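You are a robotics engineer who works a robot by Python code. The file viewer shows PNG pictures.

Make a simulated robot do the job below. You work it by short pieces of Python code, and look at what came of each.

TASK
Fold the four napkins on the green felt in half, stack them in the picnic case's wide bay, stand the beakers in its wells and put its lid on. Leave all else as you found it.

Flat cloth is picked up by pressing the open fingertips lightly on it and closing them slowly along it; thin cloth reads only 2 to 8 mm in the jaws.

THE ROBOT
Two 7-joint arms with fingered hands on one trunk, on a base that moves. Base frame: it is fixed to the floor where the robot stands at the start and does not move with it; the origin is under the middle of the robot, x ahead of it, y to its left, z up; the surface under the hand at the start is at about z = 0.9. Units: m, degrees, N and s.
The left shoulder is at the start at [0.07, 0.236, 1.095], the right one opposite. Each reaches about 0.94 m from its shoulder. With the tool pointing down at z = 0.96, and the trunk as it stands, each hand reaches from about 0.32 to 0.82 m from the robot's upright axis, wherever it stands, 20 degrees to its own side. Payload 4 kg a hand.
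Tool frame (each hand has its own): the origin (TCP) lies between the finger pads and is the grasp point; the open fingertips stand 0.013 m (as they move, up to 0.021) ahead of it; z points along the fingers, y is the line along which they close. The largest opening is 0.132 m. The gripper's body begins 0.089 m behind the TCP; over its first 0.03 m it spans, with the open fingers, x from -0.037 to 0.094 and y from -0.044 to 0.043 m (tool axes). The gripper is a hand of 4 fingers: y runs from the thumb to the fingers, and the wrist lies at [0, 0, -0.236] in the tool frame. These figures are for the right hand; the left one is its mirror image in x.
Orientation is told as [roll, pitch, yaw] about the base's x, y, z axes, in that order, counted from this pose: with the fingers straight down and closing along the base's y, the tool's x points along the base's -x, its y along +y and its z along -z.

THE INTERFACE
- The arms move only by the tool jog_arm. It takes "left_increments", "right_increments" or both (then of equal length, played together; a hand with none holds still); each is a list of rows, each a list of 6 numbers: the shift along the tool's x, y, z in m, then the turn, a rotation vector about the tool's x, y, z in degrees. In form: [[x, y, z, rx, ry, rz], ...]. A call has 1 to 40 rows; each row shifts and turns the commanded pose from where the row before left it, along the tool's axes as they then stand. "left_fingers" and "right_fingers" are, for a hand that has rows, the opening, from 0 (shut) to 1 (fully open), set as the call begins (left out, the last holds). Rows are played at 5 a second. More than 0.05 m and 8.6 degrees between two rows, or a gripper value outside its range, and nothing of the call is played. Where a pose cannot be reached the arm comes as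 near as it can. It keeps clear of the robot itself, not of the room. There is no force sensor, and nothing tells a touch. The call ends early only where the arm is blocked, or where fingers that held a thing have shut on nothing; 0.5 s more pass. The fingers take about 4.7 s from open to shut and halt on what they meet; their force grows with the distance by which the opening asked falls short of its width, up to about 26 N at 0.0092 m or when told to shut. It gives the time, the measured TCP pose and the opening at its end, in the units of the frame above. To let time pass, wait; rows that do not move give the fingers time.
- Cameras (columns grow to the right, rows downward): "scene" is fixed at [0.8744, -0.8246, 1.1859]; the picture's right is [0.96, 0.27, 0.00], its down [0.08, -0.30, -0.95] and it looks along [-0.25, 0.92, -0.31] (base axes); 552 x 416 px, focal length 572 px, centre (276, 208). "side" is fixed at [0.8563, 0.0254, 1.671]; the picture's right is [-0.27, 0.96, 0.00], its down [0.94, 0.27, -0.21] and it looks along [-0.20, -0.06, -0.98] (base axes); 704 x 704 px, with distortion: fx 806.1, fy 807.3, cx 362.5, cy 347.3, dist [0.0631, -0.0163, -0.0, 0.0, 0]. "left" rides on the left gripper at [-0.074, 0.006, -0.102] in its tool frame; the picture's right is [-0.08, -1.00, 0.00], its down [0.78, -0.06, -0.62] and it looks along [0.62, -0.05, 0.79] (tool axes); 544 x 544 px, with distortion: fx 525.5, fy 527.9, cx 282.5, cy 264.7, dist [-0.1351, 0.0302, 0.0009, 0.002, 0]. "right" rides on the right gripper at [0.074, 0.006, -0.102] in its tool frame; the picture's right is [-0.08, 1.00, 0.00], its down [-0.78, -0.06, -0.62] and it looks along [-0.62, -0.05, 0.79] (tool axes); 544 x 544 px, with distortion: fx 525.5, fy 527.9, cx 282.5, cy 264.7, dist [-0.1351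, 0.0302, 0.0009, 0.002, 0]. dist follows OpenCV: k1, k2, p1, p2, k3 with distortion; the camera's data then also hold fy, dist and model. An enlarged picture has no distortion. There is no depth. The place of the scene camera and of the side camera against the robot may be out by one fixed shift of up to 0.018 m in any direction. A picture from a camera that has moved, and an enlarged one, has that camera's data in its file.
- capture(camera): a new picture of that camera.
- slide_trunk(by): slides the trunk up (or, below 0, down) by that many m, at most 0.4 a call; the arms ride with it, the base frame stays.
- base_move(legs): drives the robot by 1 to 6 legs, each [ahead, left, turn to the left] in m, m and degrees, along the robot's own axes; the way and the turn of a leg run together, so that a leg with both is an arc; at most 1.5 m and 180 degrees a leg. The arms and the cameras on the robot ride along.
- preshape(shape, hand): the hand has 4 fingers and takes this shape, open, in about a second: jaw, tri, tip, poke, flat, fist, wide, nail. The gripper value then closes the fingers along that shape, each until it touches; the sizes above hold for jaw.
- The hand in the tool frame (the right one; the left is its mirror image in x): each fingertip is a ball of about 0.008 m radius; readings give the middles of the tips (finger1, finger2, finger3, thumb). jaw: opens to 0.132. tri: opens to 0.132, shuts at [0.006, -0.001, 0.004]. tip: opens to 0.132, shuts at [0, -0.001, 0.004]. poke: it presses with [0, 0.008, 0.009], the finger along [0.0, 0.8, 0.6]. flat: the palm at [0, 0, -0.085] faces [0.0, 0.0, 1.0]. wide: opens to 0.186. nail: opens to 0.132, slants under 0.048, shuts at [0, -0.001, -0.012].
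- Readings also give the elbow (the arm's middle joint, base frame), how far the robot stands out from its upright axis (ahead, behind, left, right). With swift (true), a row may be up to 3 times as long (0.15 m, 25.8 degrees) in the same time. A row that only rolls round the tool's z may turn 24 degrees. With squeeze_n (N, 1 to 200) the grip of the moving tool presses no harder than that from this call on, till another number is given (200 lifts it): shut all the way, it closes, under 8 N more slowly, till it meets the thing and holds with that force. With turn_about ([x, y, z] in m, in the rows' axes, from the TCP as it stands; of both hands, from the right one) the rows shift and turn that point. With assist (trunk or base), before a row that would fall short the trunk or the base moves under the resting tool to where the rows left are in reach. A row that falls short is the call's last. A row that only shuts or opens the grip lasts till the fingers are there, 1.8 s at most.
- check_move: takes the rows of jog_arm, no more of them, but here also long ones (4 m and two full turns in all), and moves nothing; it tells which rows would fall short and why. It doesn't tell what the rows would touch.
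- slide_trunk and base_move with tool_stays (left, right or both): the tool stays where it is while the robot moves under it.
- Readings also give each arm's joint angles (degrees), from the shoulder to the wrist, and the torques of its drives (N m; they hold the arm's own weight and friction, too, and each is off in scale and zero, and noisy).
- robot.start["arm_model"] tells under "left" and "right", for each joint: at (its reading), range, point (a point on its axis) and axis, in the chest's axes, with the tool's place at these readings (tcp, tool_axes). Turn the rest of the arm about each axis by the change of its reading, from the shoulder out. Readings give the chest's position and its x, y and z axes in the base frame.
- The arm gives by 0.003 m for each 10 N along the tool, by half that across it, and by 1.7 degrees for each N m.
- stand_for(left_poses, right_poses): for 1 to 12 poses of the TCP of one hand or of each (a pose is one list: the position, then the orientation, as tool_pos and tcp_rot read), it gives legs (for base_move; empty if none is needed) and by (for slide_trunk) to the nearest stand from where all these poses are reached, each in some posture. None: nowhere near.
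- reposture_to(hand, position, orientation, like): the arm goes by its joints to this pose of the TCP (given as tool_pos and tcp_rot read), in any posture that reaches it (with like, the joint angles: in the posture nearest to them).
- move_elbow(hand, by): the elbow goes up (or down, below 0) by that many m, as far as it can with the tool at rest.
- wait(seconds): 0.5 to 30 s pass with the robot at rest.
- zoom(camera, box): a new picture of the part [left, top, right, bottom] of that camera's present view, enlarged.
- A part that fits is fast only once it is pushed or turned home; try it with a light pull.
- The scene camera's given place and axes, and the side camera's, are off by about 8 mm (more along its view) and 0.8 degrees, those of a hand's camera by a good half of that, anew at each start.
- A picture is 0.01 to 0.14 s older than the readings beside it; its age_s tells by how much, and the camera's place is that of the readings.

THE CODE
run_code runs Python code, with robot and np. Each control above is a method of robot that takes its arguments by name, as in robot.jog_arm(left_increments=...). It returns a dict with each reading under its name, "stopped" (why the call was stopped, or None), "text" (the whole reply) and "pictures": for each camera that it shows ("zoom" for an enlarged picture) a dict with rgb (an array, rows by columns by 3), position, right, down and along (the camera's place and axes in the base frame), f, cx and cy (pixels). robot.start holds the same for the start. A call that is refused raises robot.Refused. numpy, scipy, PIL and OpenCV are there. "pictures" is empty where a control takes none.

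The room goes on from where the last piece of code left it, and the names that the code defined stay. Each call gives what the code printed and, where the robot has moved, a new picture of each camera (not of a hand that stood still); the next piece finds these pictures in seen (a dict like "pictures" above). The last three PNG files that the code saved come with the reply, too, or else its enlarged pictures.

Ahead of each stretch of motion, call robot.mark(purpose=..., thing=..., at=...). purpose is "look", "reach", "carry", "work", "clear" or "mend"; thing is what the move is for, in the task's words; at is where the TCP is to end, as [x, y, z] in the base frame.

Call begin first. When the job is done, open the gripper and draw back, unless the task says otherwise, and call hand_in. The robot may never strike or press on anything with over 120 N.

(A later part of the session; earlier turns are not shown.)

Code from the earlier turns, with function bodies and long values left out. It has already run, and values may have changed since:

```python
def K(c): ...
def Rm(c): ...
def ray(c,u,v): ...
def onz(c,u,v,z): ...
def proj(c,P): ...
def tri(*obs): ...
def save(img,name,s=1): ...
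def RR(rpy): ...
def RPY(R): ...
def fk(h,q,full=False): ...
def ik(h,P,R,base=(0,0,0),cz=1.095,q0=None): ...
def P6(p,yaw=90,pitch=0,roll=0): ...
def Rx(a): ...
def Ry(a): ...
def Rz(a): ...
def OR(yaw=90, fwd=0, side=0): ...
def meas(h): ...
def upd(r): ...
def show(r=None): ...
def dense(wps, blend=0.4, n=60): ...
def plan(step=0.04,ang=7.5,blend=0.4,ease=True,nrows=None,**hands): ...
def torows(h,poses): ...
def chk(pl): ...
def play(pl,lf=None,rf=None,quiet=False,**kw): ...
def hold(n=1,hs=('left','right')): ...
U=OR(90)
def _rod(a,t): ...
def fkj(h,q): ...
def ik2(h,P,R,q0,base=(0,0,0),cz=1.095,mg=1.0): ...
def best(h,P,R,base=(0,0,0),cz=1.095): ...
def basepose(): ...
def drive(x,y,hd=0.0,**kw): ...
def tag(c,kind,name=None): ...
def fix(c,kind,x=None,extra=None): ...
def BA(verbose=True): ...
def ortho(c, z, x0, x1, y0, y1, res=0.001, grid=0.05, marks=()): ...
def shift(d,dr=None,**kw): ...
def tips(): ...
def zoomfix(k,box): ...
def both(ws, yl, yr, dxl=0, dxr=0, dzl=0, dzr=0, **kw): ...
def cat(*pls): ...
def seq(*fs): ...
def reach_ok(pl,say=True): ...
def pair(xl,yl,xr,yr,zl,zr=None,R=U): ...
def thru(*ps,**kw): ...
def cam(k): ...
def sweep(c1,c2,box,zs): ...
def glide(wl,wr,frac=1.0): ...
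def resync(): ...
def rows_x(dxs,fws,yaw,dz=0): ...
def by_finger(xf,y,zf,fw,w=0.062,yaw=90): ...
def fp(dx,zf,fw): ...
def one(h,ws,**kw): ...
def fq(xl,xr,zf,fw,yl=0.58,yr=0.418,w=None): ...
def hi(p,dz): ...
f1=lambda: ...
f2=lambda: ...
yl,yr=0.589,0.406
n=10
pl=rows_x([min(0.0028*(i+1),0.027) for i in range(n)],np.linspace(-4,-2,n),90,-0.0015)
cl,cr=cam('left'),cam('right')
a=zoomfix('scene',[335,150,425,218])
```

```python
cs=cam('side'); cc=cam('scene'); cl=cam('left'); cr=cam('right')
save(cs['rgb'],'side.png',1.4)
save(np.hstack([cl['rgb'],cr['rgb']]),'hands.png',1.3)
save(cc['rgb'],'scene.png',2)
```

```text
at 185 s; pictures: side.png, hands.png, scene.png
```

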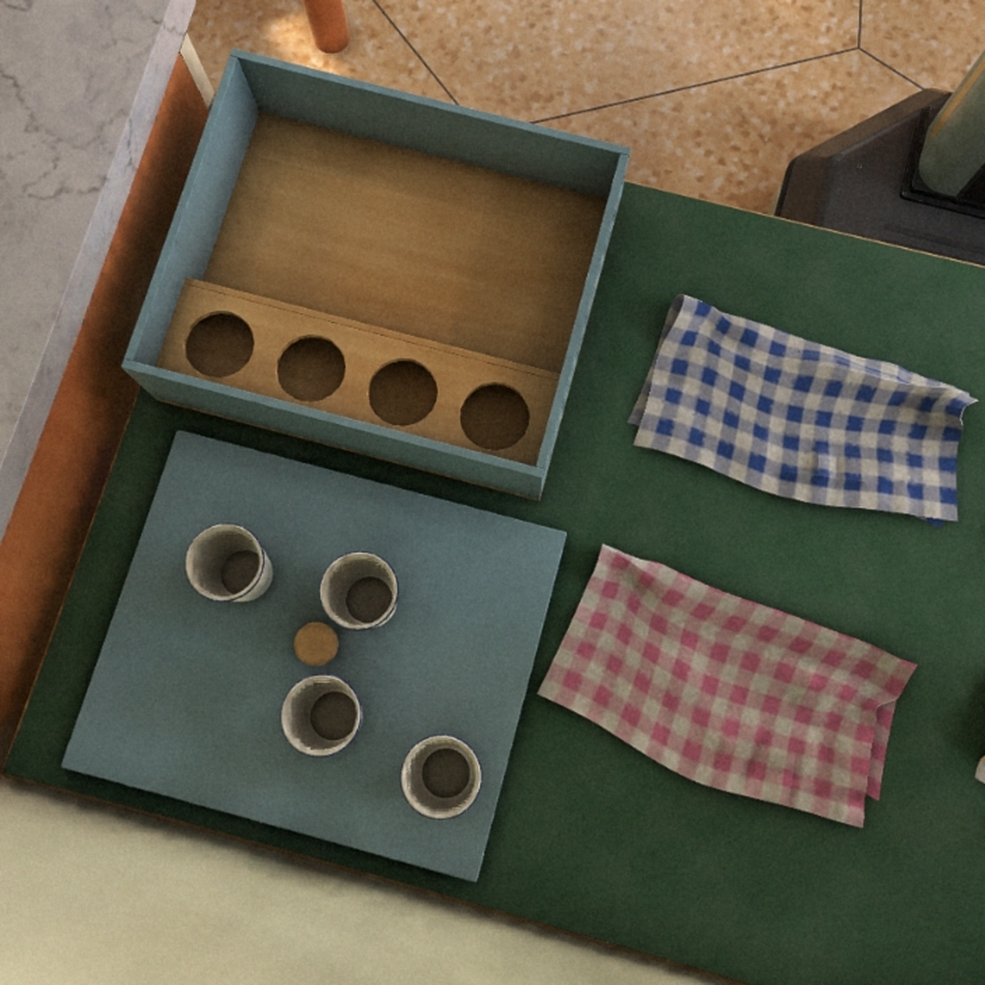

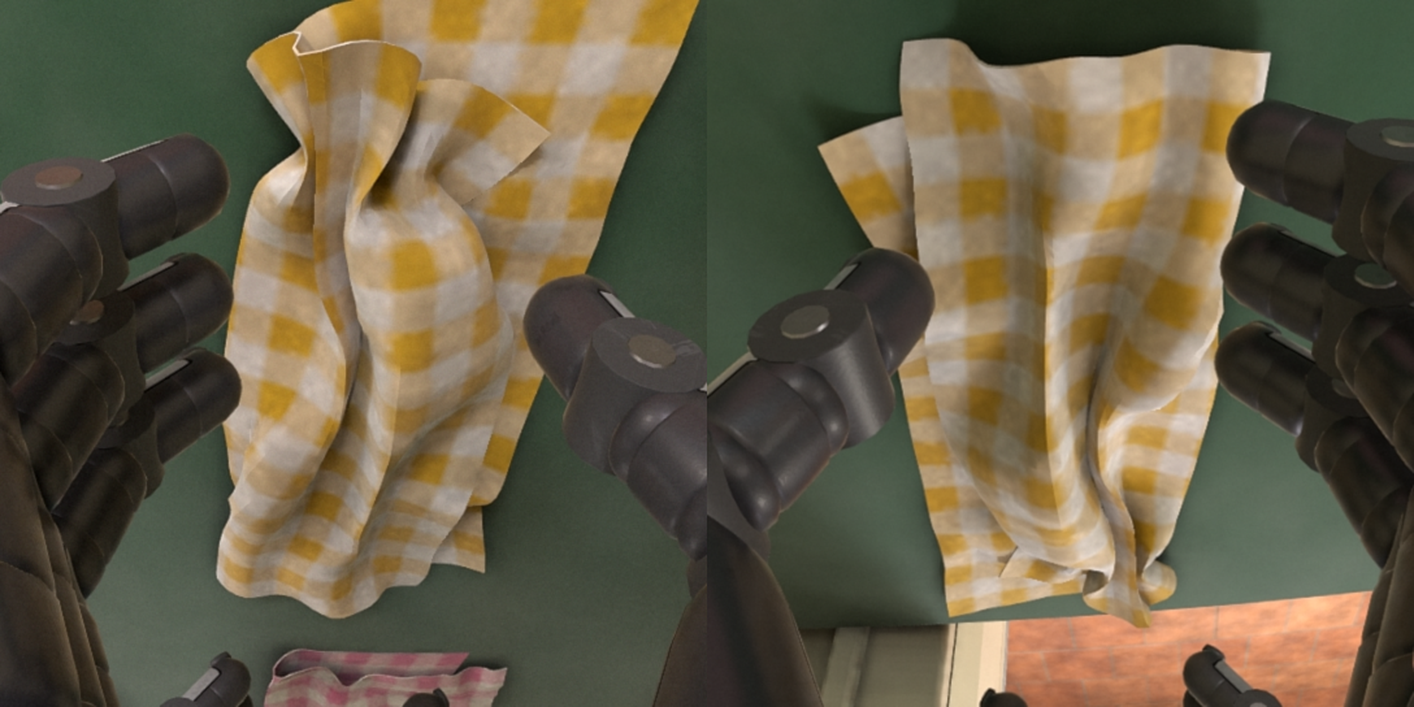

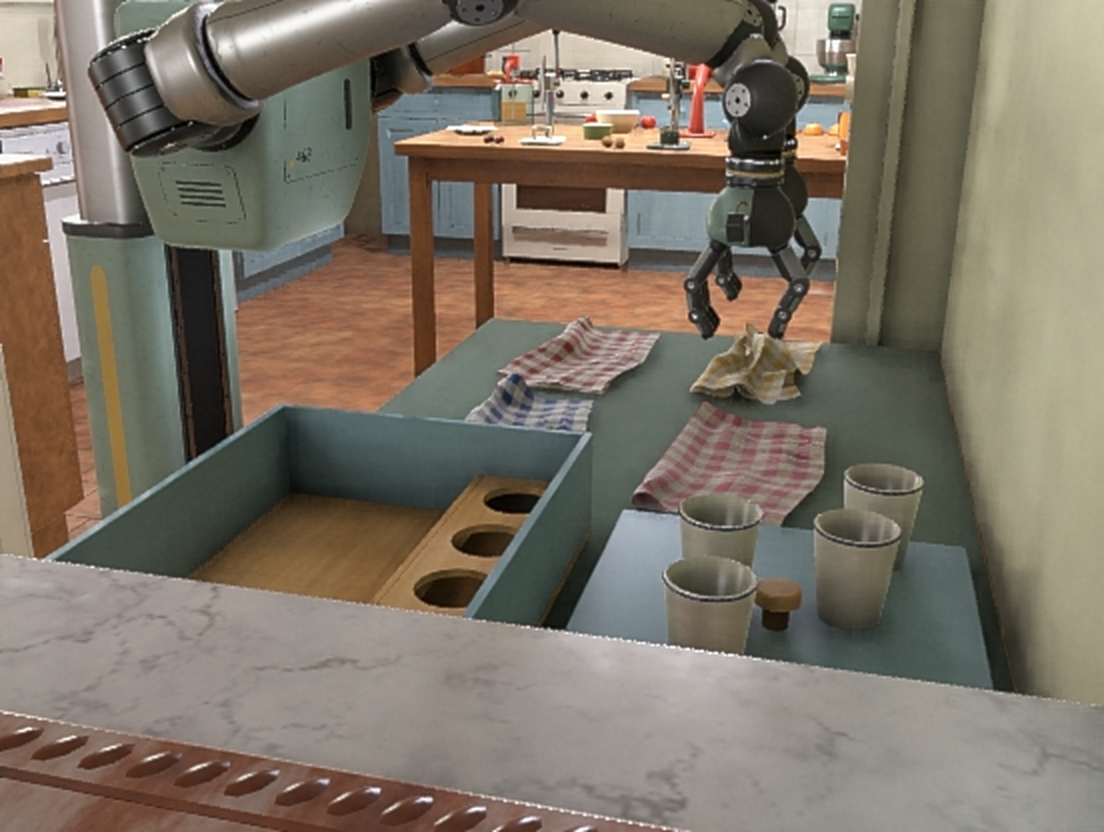

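```python
a=ortho(cl,0.795,0.66,0.88,0.34,0.66,res=0.0004,grid=0.02)
b=ortho(cr,0.795,0.66,0.88,0.34,0.66,res=0.0004,grid=0.02)
save(np.vstack([a,b]),'o.png',1)
z=zoomfix('scene',[335,150,425,218]); print(z['rgb'].shape); save(z['rgb'],'z.png',2)
save(np.hstack([cl['rgb'],cr['rgb']]),'hands.png',1.8)
print(cl['position'],cr['position'])
```

```text
(416, 552, 3)
[0.7488 0.6627 0.9625] [0.7481 0.3339 0.9651]
at 185 s; pictures: o.png, z.png, hands.png
```

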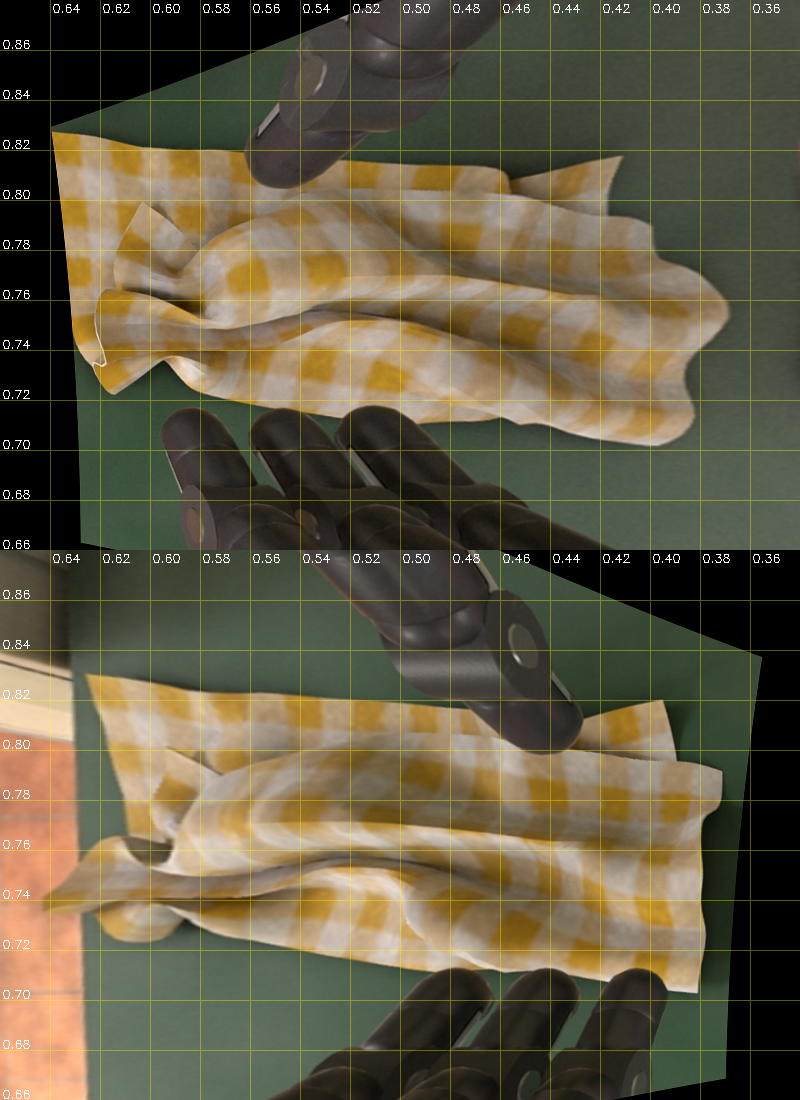

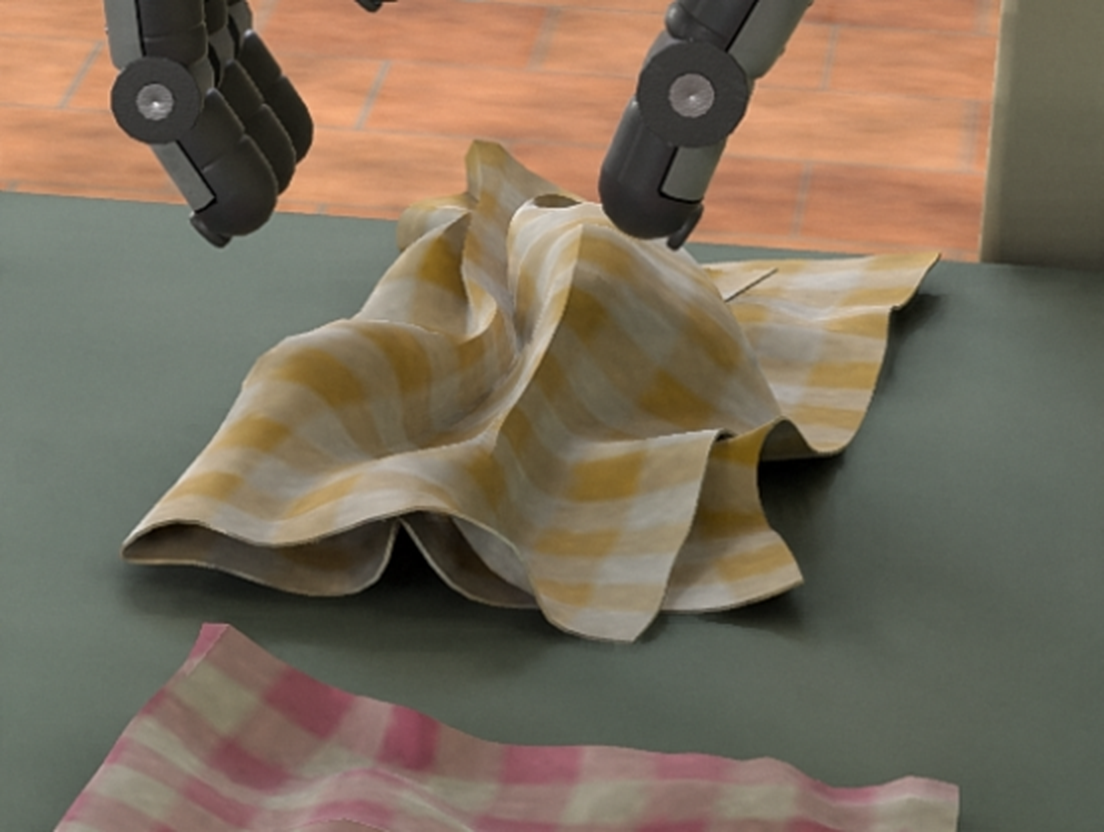

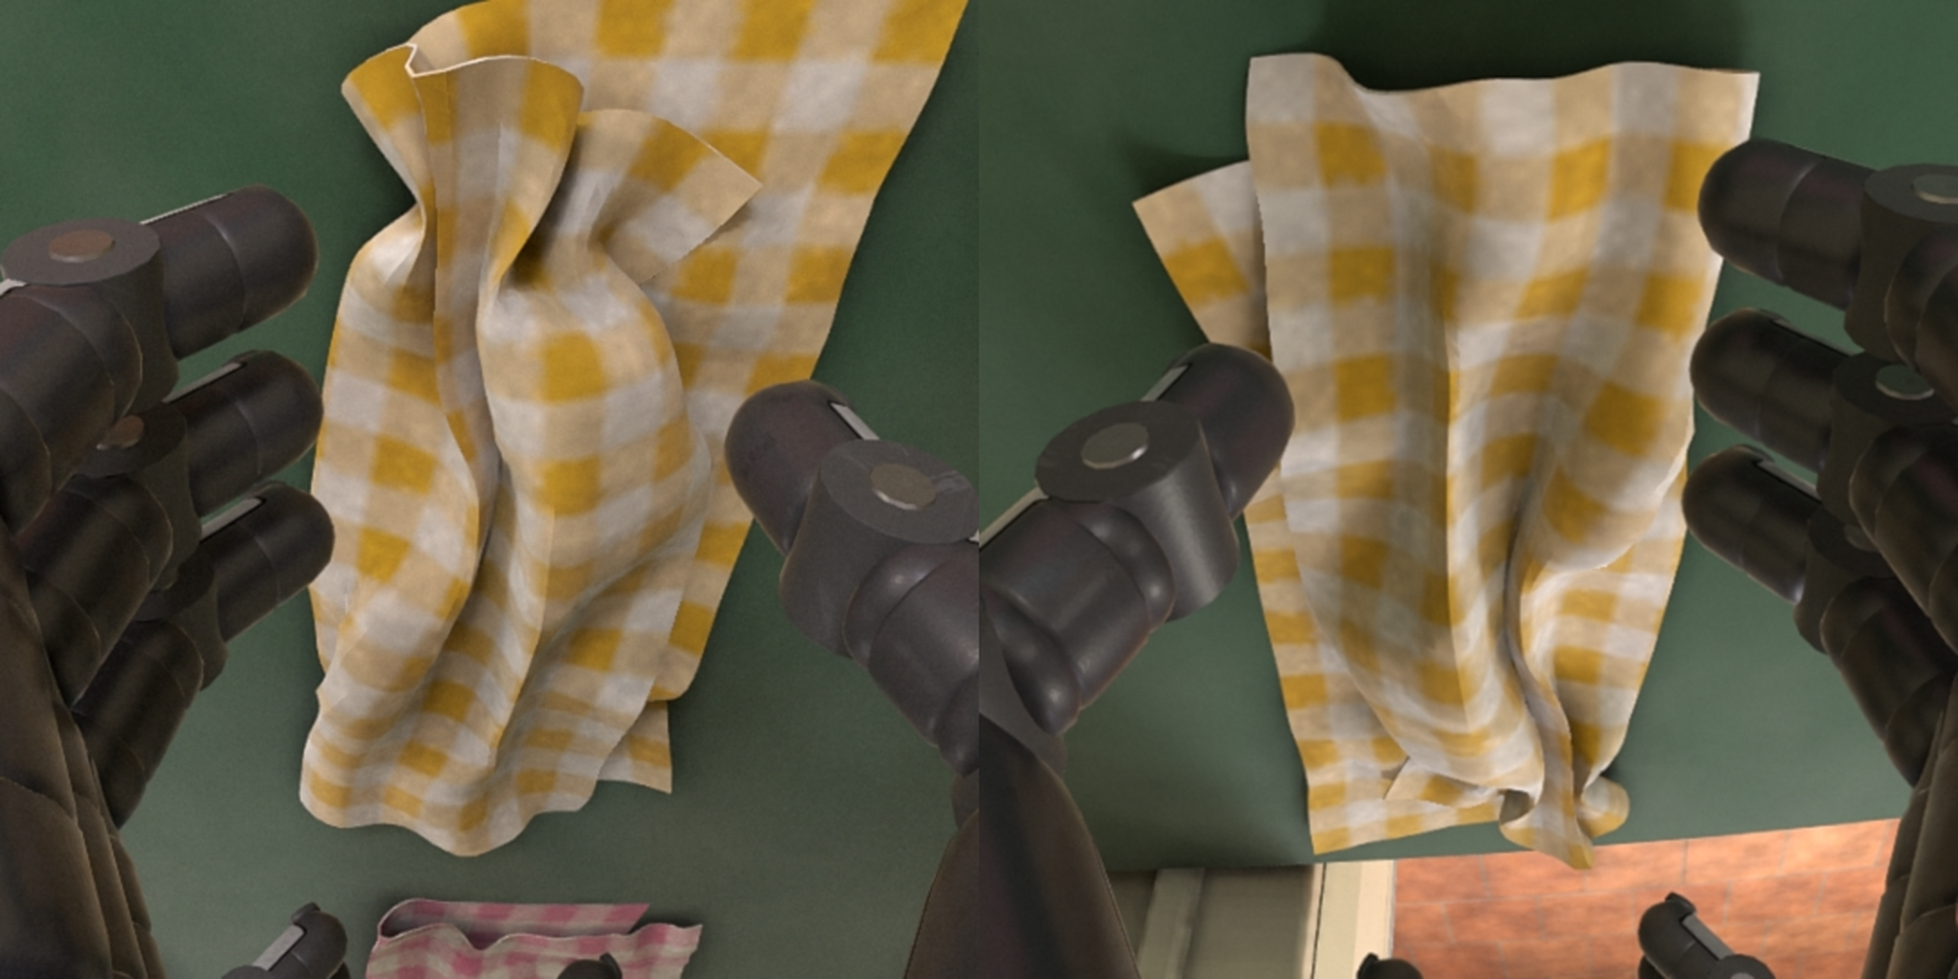

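```python
robot.mark(purpose='mend',thing='yellow napkin',at=[0.7525,0.575,0.795])
Rt=OR(90,-1.0)
pl=thru(pair(0.7525,0.575,0.752,0.415,0.840,0.826,Rt),nrows=6)
play(pl,lf=0.020/0.132,rf=0.044/0.132,squeeze_n=11)
tips()
cl=cam('left'); cr=cam('right')
save(np.hstack([cl['rgb'],cr['rgb']]),'hands.png',1.5)
z=zoomfix('scene',[335,150,425,218]);save(z['rgb'],'z.png',2)
```

```text
left [0.7512 0.5752 0.8401] [ 0.8 -0.2 90.1] w 0.0205 err [-1.3  0.2  0.1] 0.3 q [112.2, 7.0, -127.0, 64.0, -69.0, 34.7, -34.0] tq [22.09, 2.65, 7.06, -5.3]
right [0.7522 0.4147 0.8253] [ 0.8  0.1 90.1] w 0.0446 err [ 0.2 -0.3 -0.7] 0.2 q [109.4, -0.9, -127.0, 57.7, -68.3, 36.4, -31.1] tq [23.97, 1.58, 5.64, -4.39]
t 187.0 base [0.0983, 0.4667, -0.1] chest [0.105, 0.4653, 1.0973] stopped None
left [[0.0177, 0.0051], [0.0181, 0.0047], [0.0187, 0.0057], [-0.0206, 0.0043]]
right [[0.0296, 0.0044], [0.0299, 0.0045], [0.03, 0.0045], [-0.0308, 0.003]]
at 187 s; pictures: scene, right, left, side, hands.png, z.png
```

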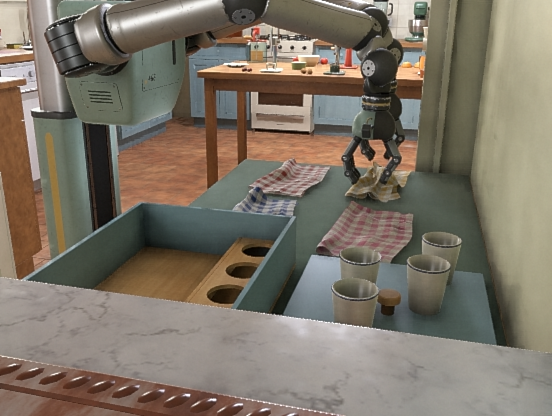

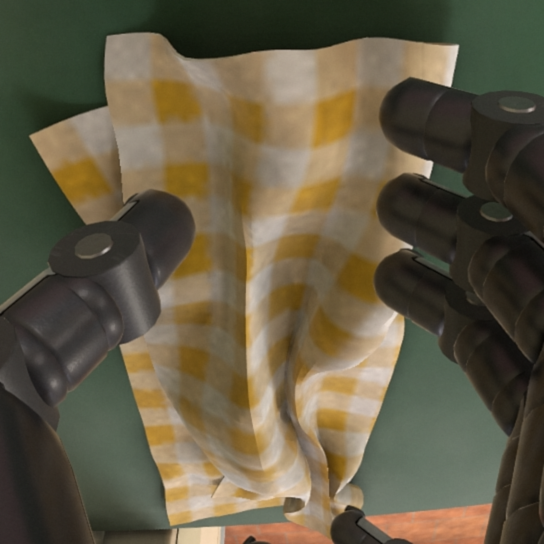

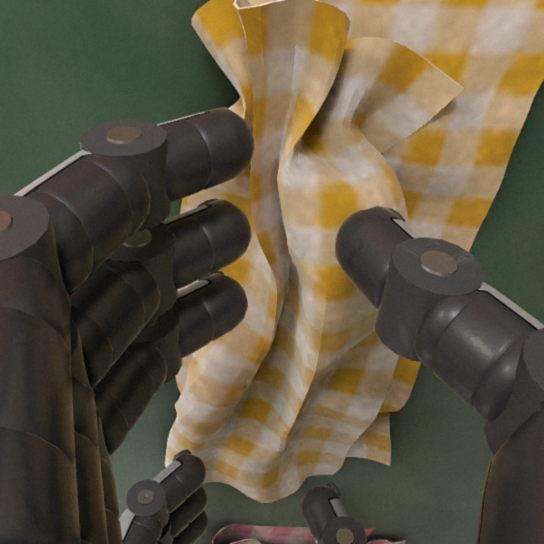

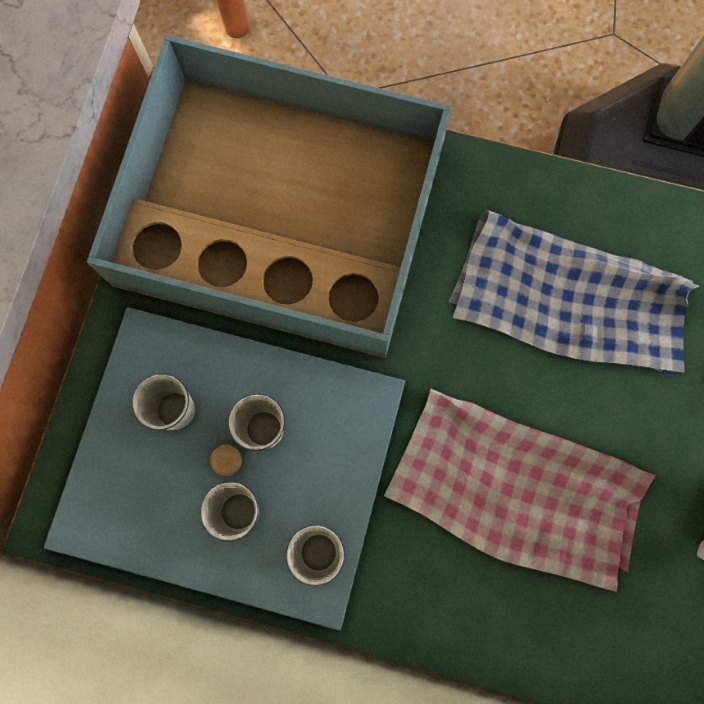

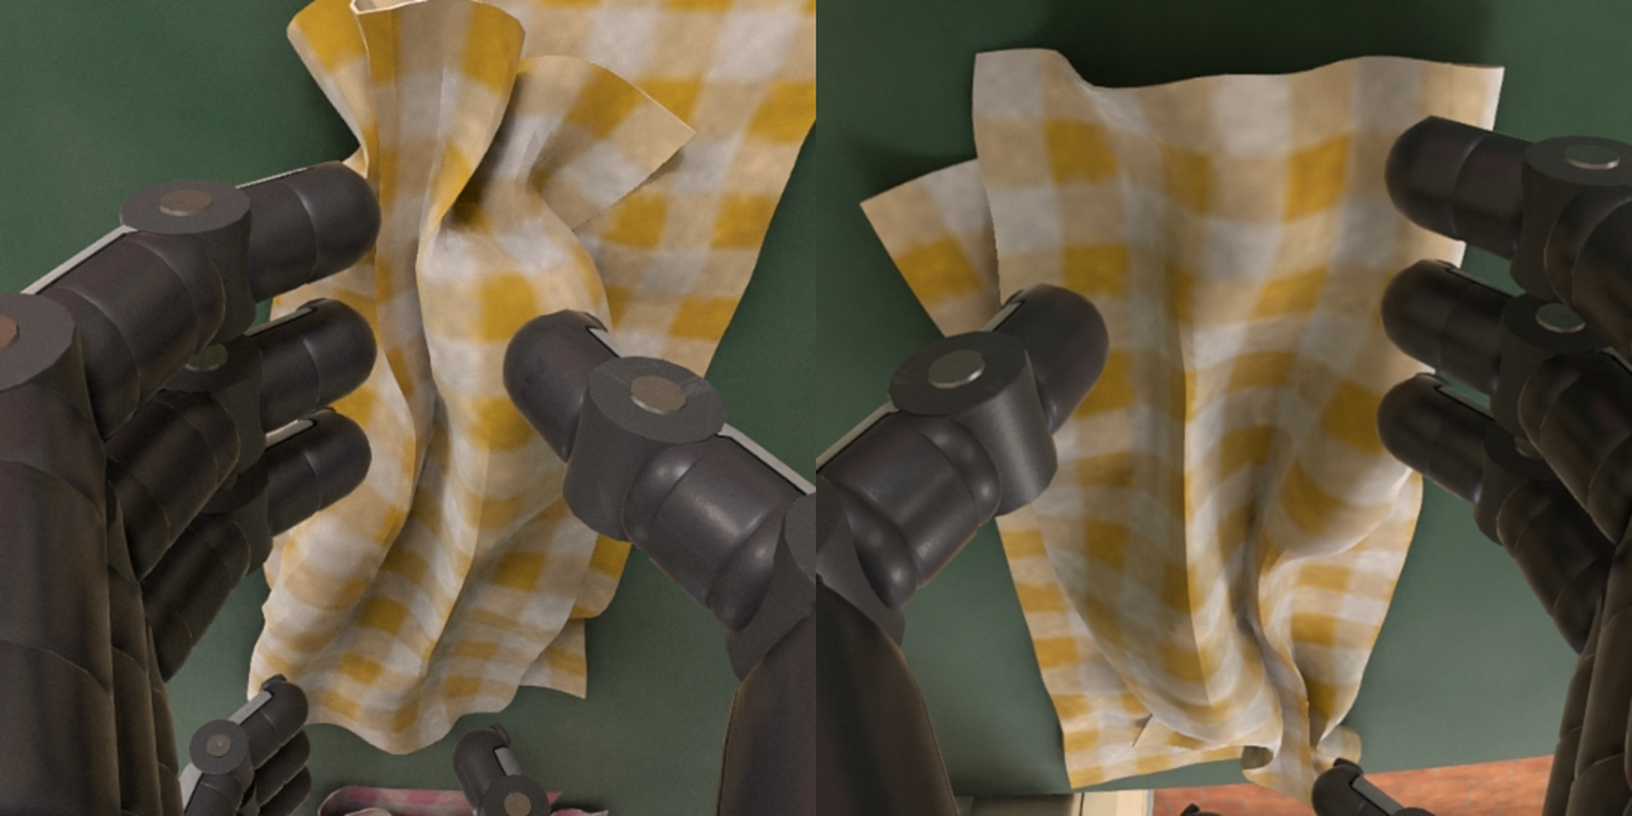

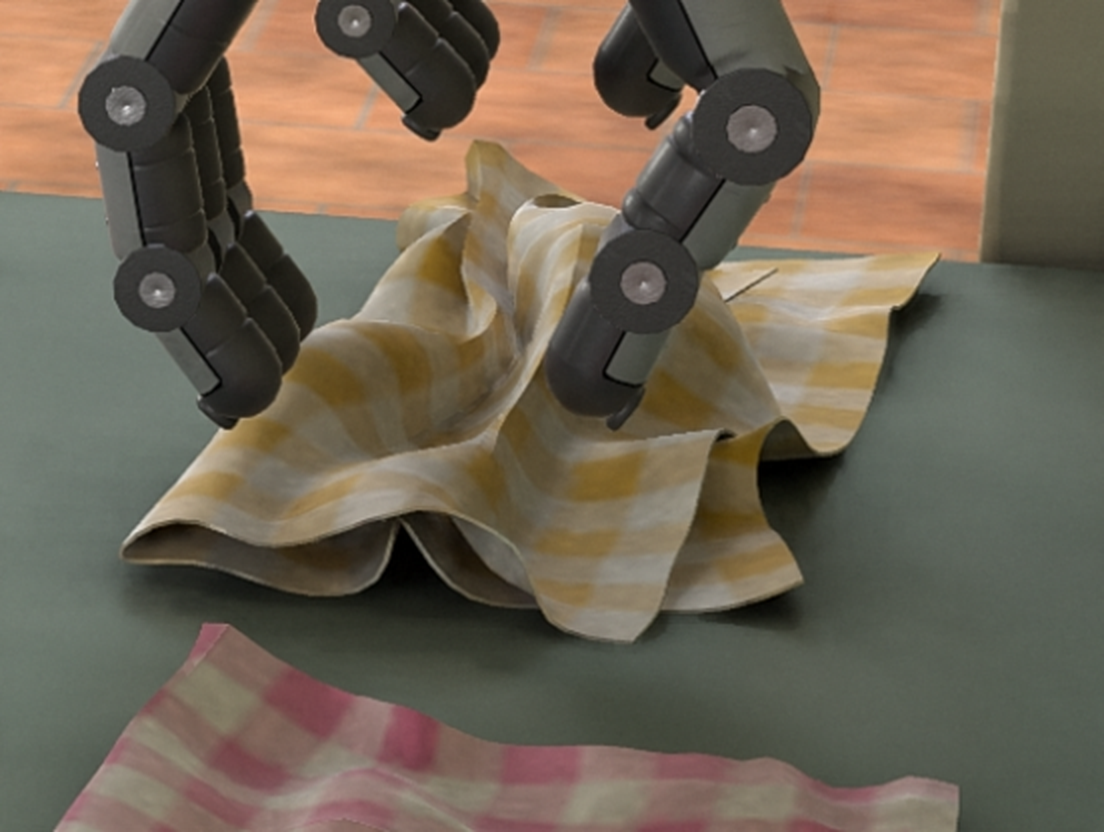

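```python
pl=thru(pair(0.7525,0.578,0.752,0.415,0.7955,0.7950,Rt),nrows=6)
play(pl,lf=0.029/0.132,rf=0.044/0.132)
tips()
cl=cam('left'); cr=cam('right')
save(np.hstack([cl['rgb'],cr['rgb']]),'hands.png',1.5)
z=zoomfix('scene',[335,150,425,218]);save(z['rgb'],'z.png',2)
```

```text
left [0.7518 0.578  0.7967] [ 0.8 -0.2 90.1] w 0.0284 err [-0.7  0.   1.2] 0.3 q [107.8, 7.5, -127.3, 63.7, -66.2, 31.3, -33.2] tq [20.5, 1.68, 6.59, -5.26]
right [0.7521 0.4147 0.7965] [ 0.9  0.  90. ] w 0.0449 err [ 0.1 -0.3  1.5] 0.1 q [106.4, -1.0, -127.4, 56.8, -66.5, 34.4, -30.6] tq [20.77, -0.19, 3.91, -3.69]
t 188.6 base [0.0983, 0.4667, -0.1] chest [0.1039, 0.4654, 1.0978] stopped None
left [[0.022, 0.005], [0.0216, 0.0058], [0.0216, 0.0046], [-0.0244, 0.0043]]
right [[0.0296, 0.0044], [0.0299, 0.0045], [0.03, 0.0045], [-0.0308, 0.003]]
at 189 s; pictures: scene, right, left, side, hands.png, z.png
```

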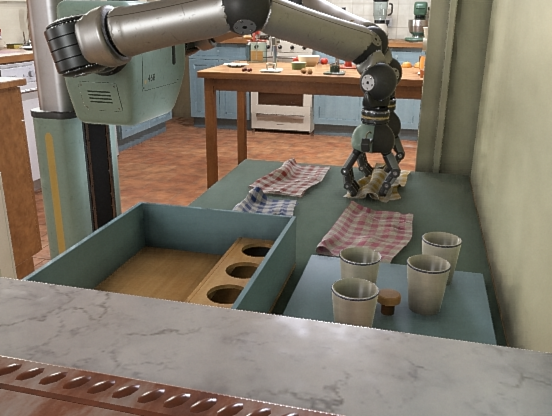

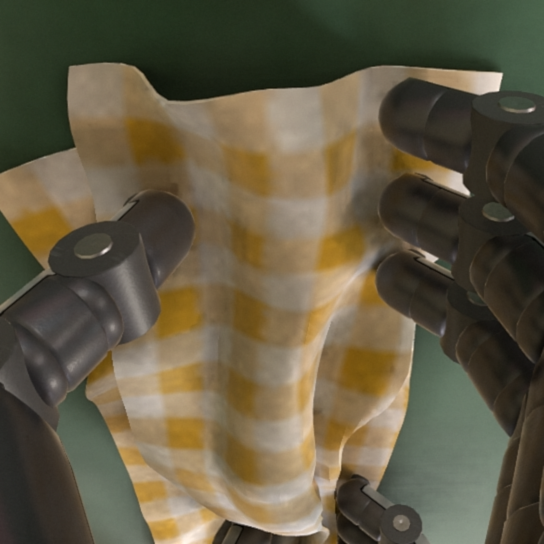

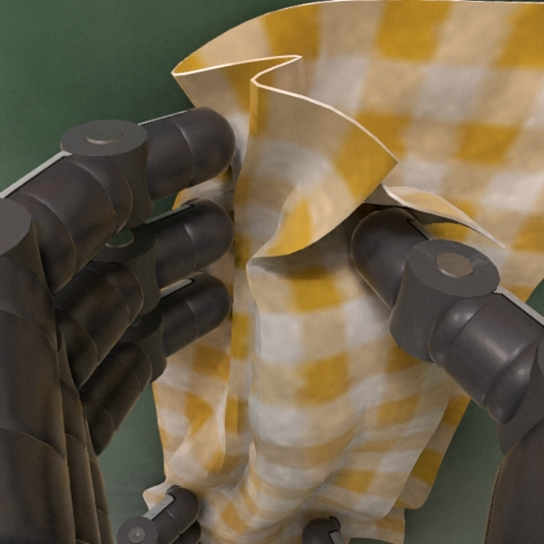

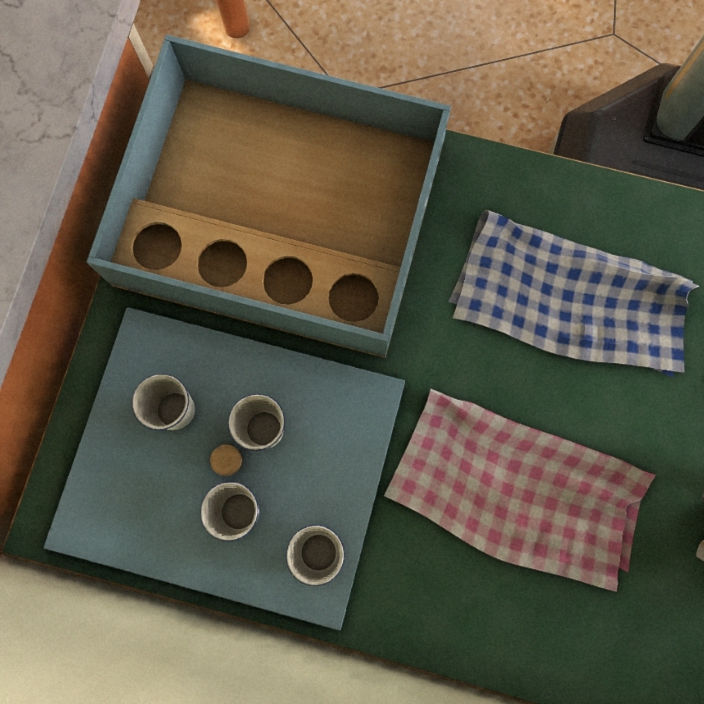

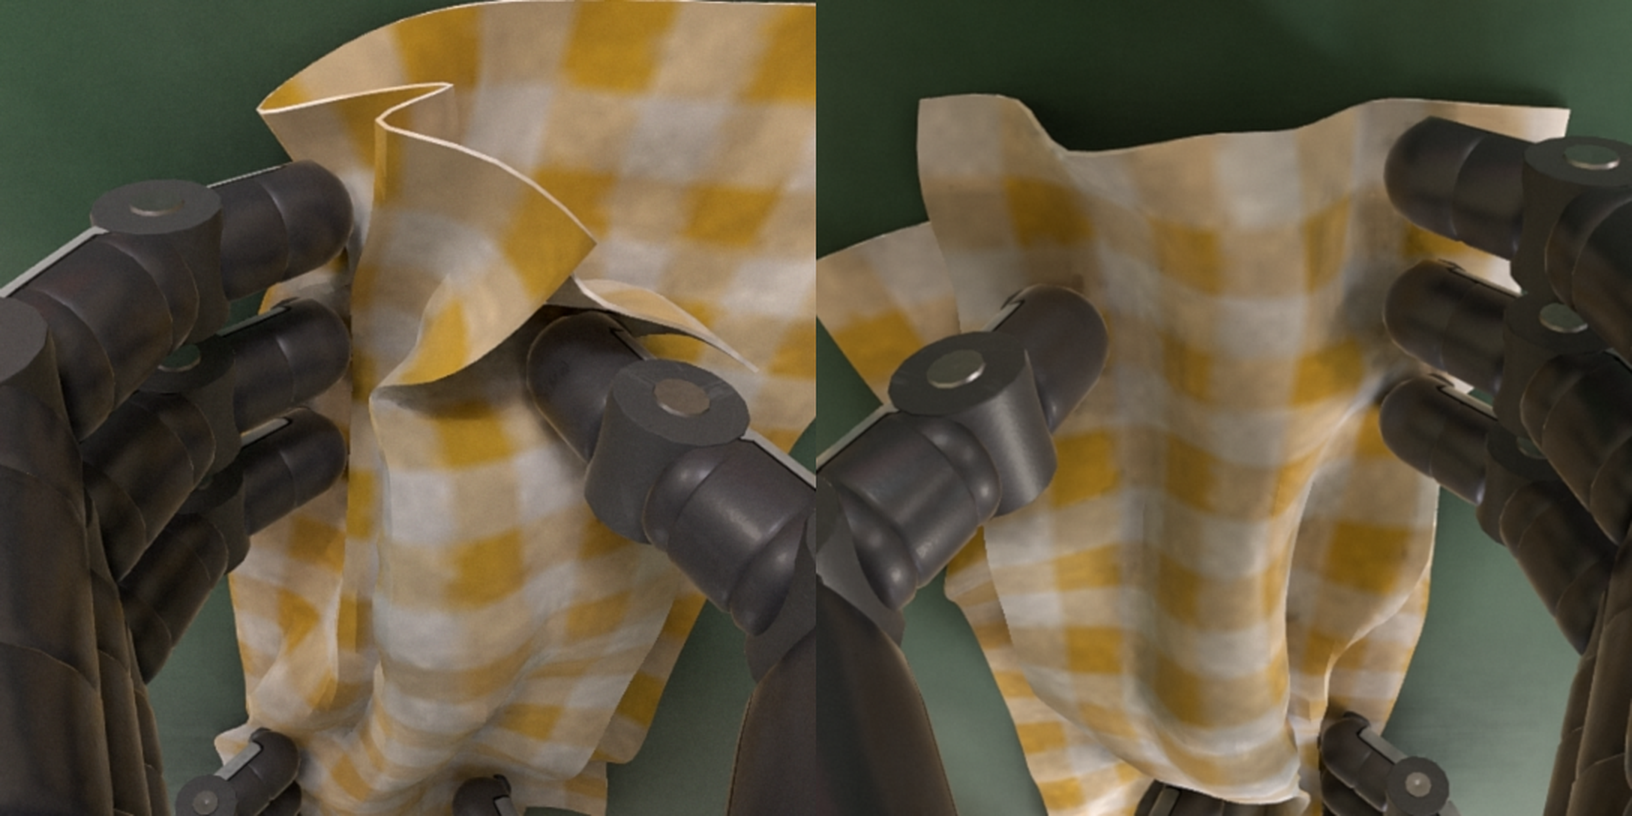

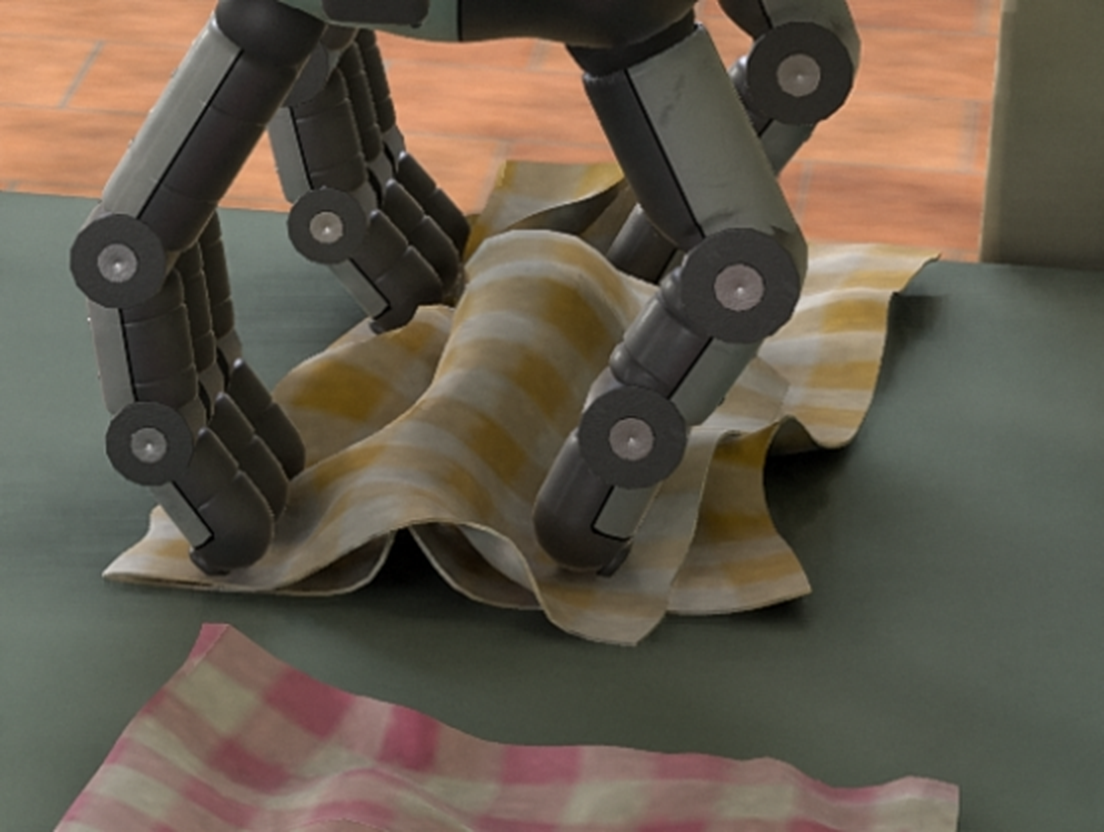

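```python
pl=thru(pair(0.7485,0.595,0.752,0.415,0.7950,0.7950,Rt),nrows=10,ease=False)
play(pl,lf=0.080/0.132,rf=0.066/0.132)
tips()
cl=cam('left'); cr=cam('right')
save(np.hstack([cl['rgb'],cr['rgb']]),'hands.png',1.5)
z=zoomfix('scene',[335,150,425,218]);save(z['rgb'],'z.png',2)
```

```text
left [0.7479 0.595  0.7951] [ 0.7 -0.2 90. ] w 0.0805 err [-0.6  0.   0.1] 0.4 q [108.3, 10.3, -127.2, 66.6, -65.9, 29.9, -33.5] tq [21.27, 2.03, 6.92, -4.67]
right [0.7519 0.4149 0.7964] [ 0.8  0.1 90. ] w 0.0482 err [-0.1 -0.1  1.4] 0.2 q [106.4, -1.1, -127.3, 57.0, -66.6, 34.3, -30.4] tq [21.56, 0.92, 4.49, -4.33]
t 191.5 base [0.0983, 0.4667, -0.1] chest [0.104, 0.4655, 1.0977] stopped None
left [[0.0482, 0.0053], [0.0483, 0.0047], [0.0478, 0.0063], [-0.0499, 0.0031]]
right [[0.0343, 0.0049], [0.034, 0.0044], [0.0334, 0.0049], [-0.0308, 0.003]]
at 191 s; pictures: scene, right, left, side, hands.png, z.png
```

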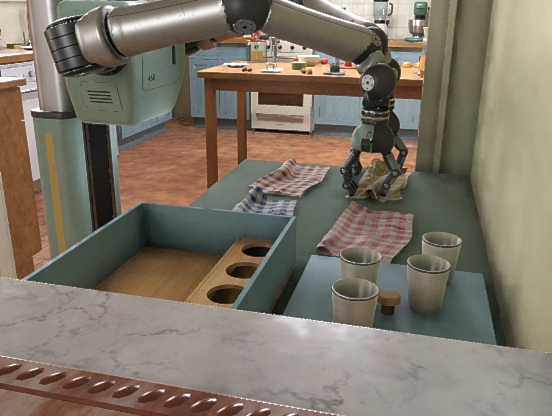

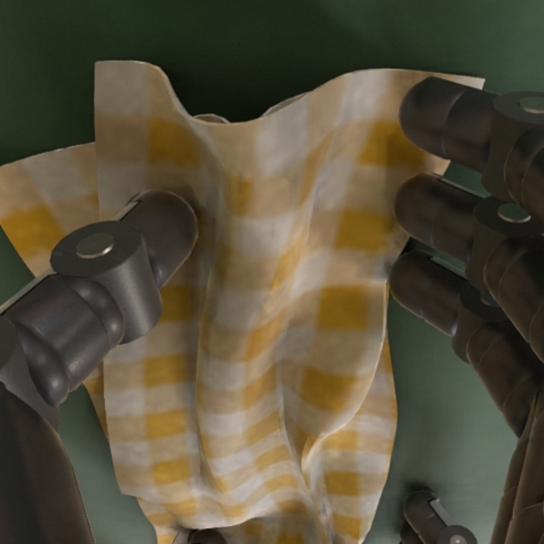

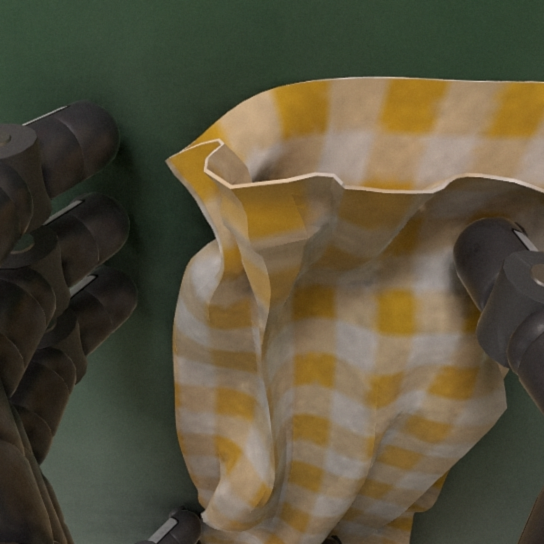

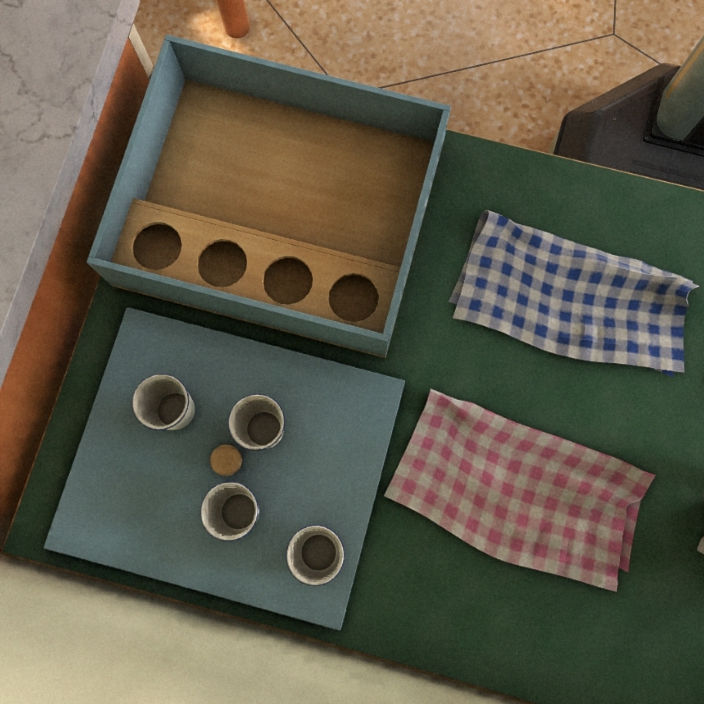

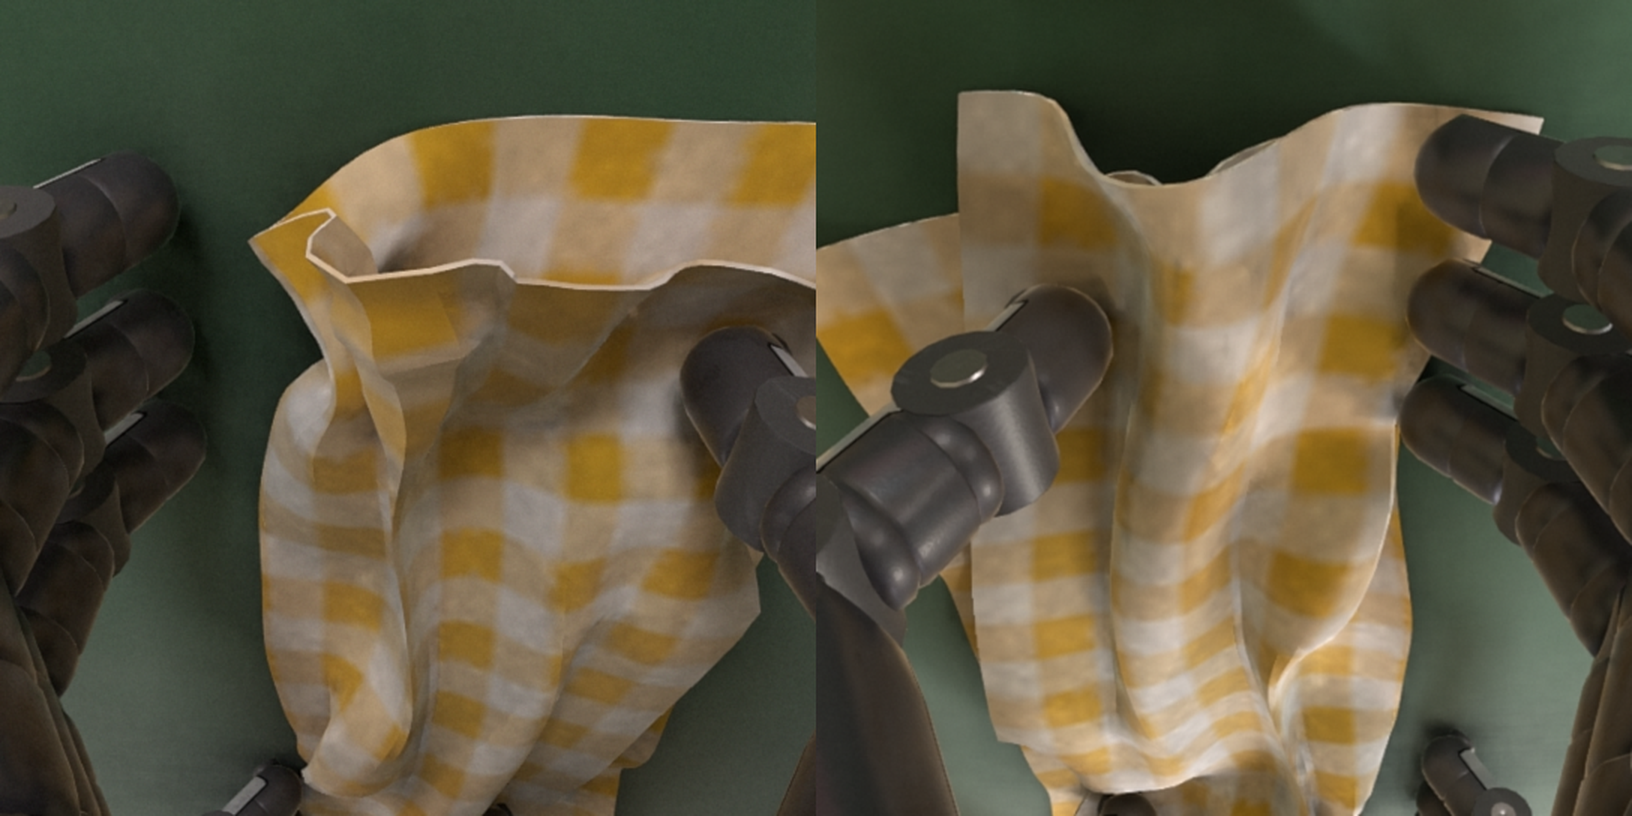

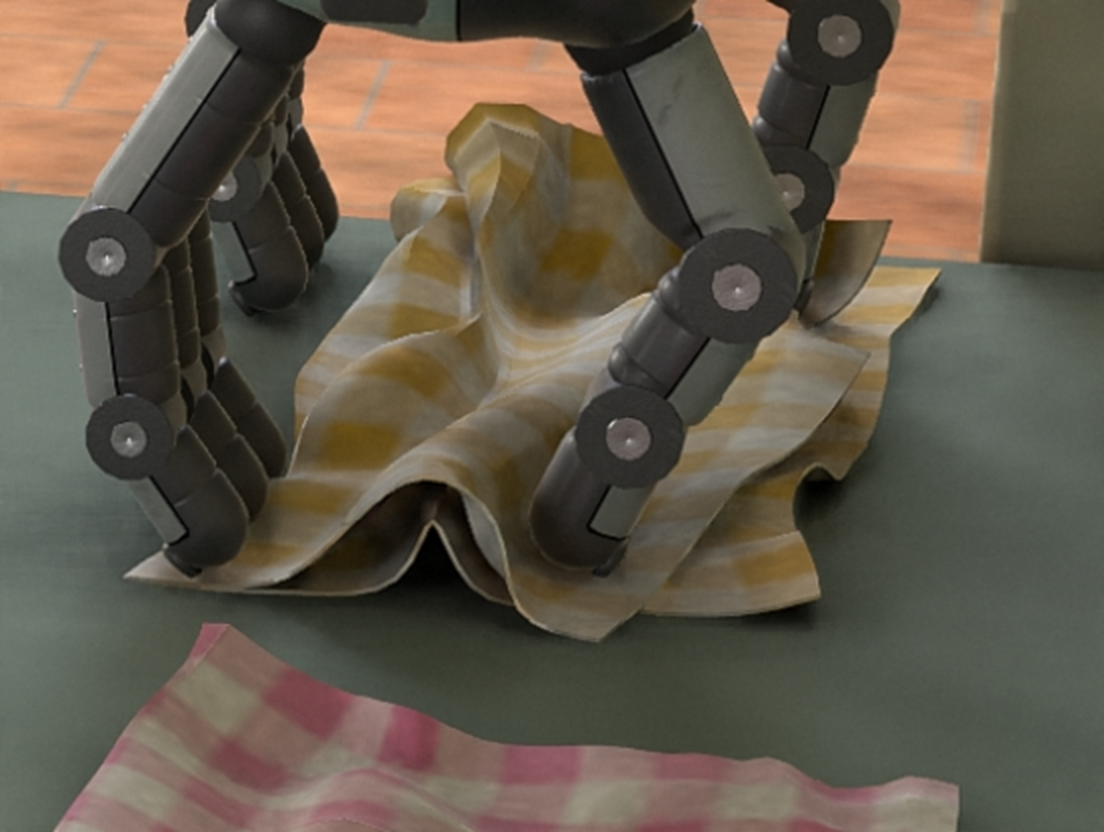

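```python
pl=thru(pair(0.745,0.59,0.745,0.415,0.855,0.855,Rt),step=0.025)
play(pl,rf=0.05/0.132)
cl=cam('left'); cr=cam('right')
save(np.hstack([cl['rgb'],cr['rgb']]),'hands.png',1.6)
a=ortho(cl,0.795,0.66,0.88,0.34,0.66,res=0.0004,grid=0.02)
b=ortho(cr,0.795,0.66,0.88,0.34,0.66,res=0.0004,grid=0.02)
save(np.vstack([a,b]),'o.png',1)
z=zoomfix('scene',[335,150,425,218]);save(z['rgb'],'z.png',2)
```

```text
left [0.7437 0.5906 0.8542] [ 0.8 -0.2 90. ] w 0.0805 err [-1.3  0.6 -0.8] 0.3 q [114.0, 10.3, -125.6, 67.7, -70.6, 33.7, -34.5] tq [21.06, 1.62, 7.23, -5.78]
right [0.7453 0.4146 0.8546] [ 0.8  0.1 90.1] w 0.0502 err [ 0.3 -0.4 -0.4] 0.2 q [112.5, 0.1, -125.3, 59.8, -70.8, 37.2, -31.2] tq [23.59, 1.38, 5.58, -4.38]
t 192.7 base [0.0983, 0.4667, -0.1] chest [0.1048, 0.4656, 1.0975] stopped None
at 193 s; pictures: scene, right, left, side, hands.png, o.png, z.png
```

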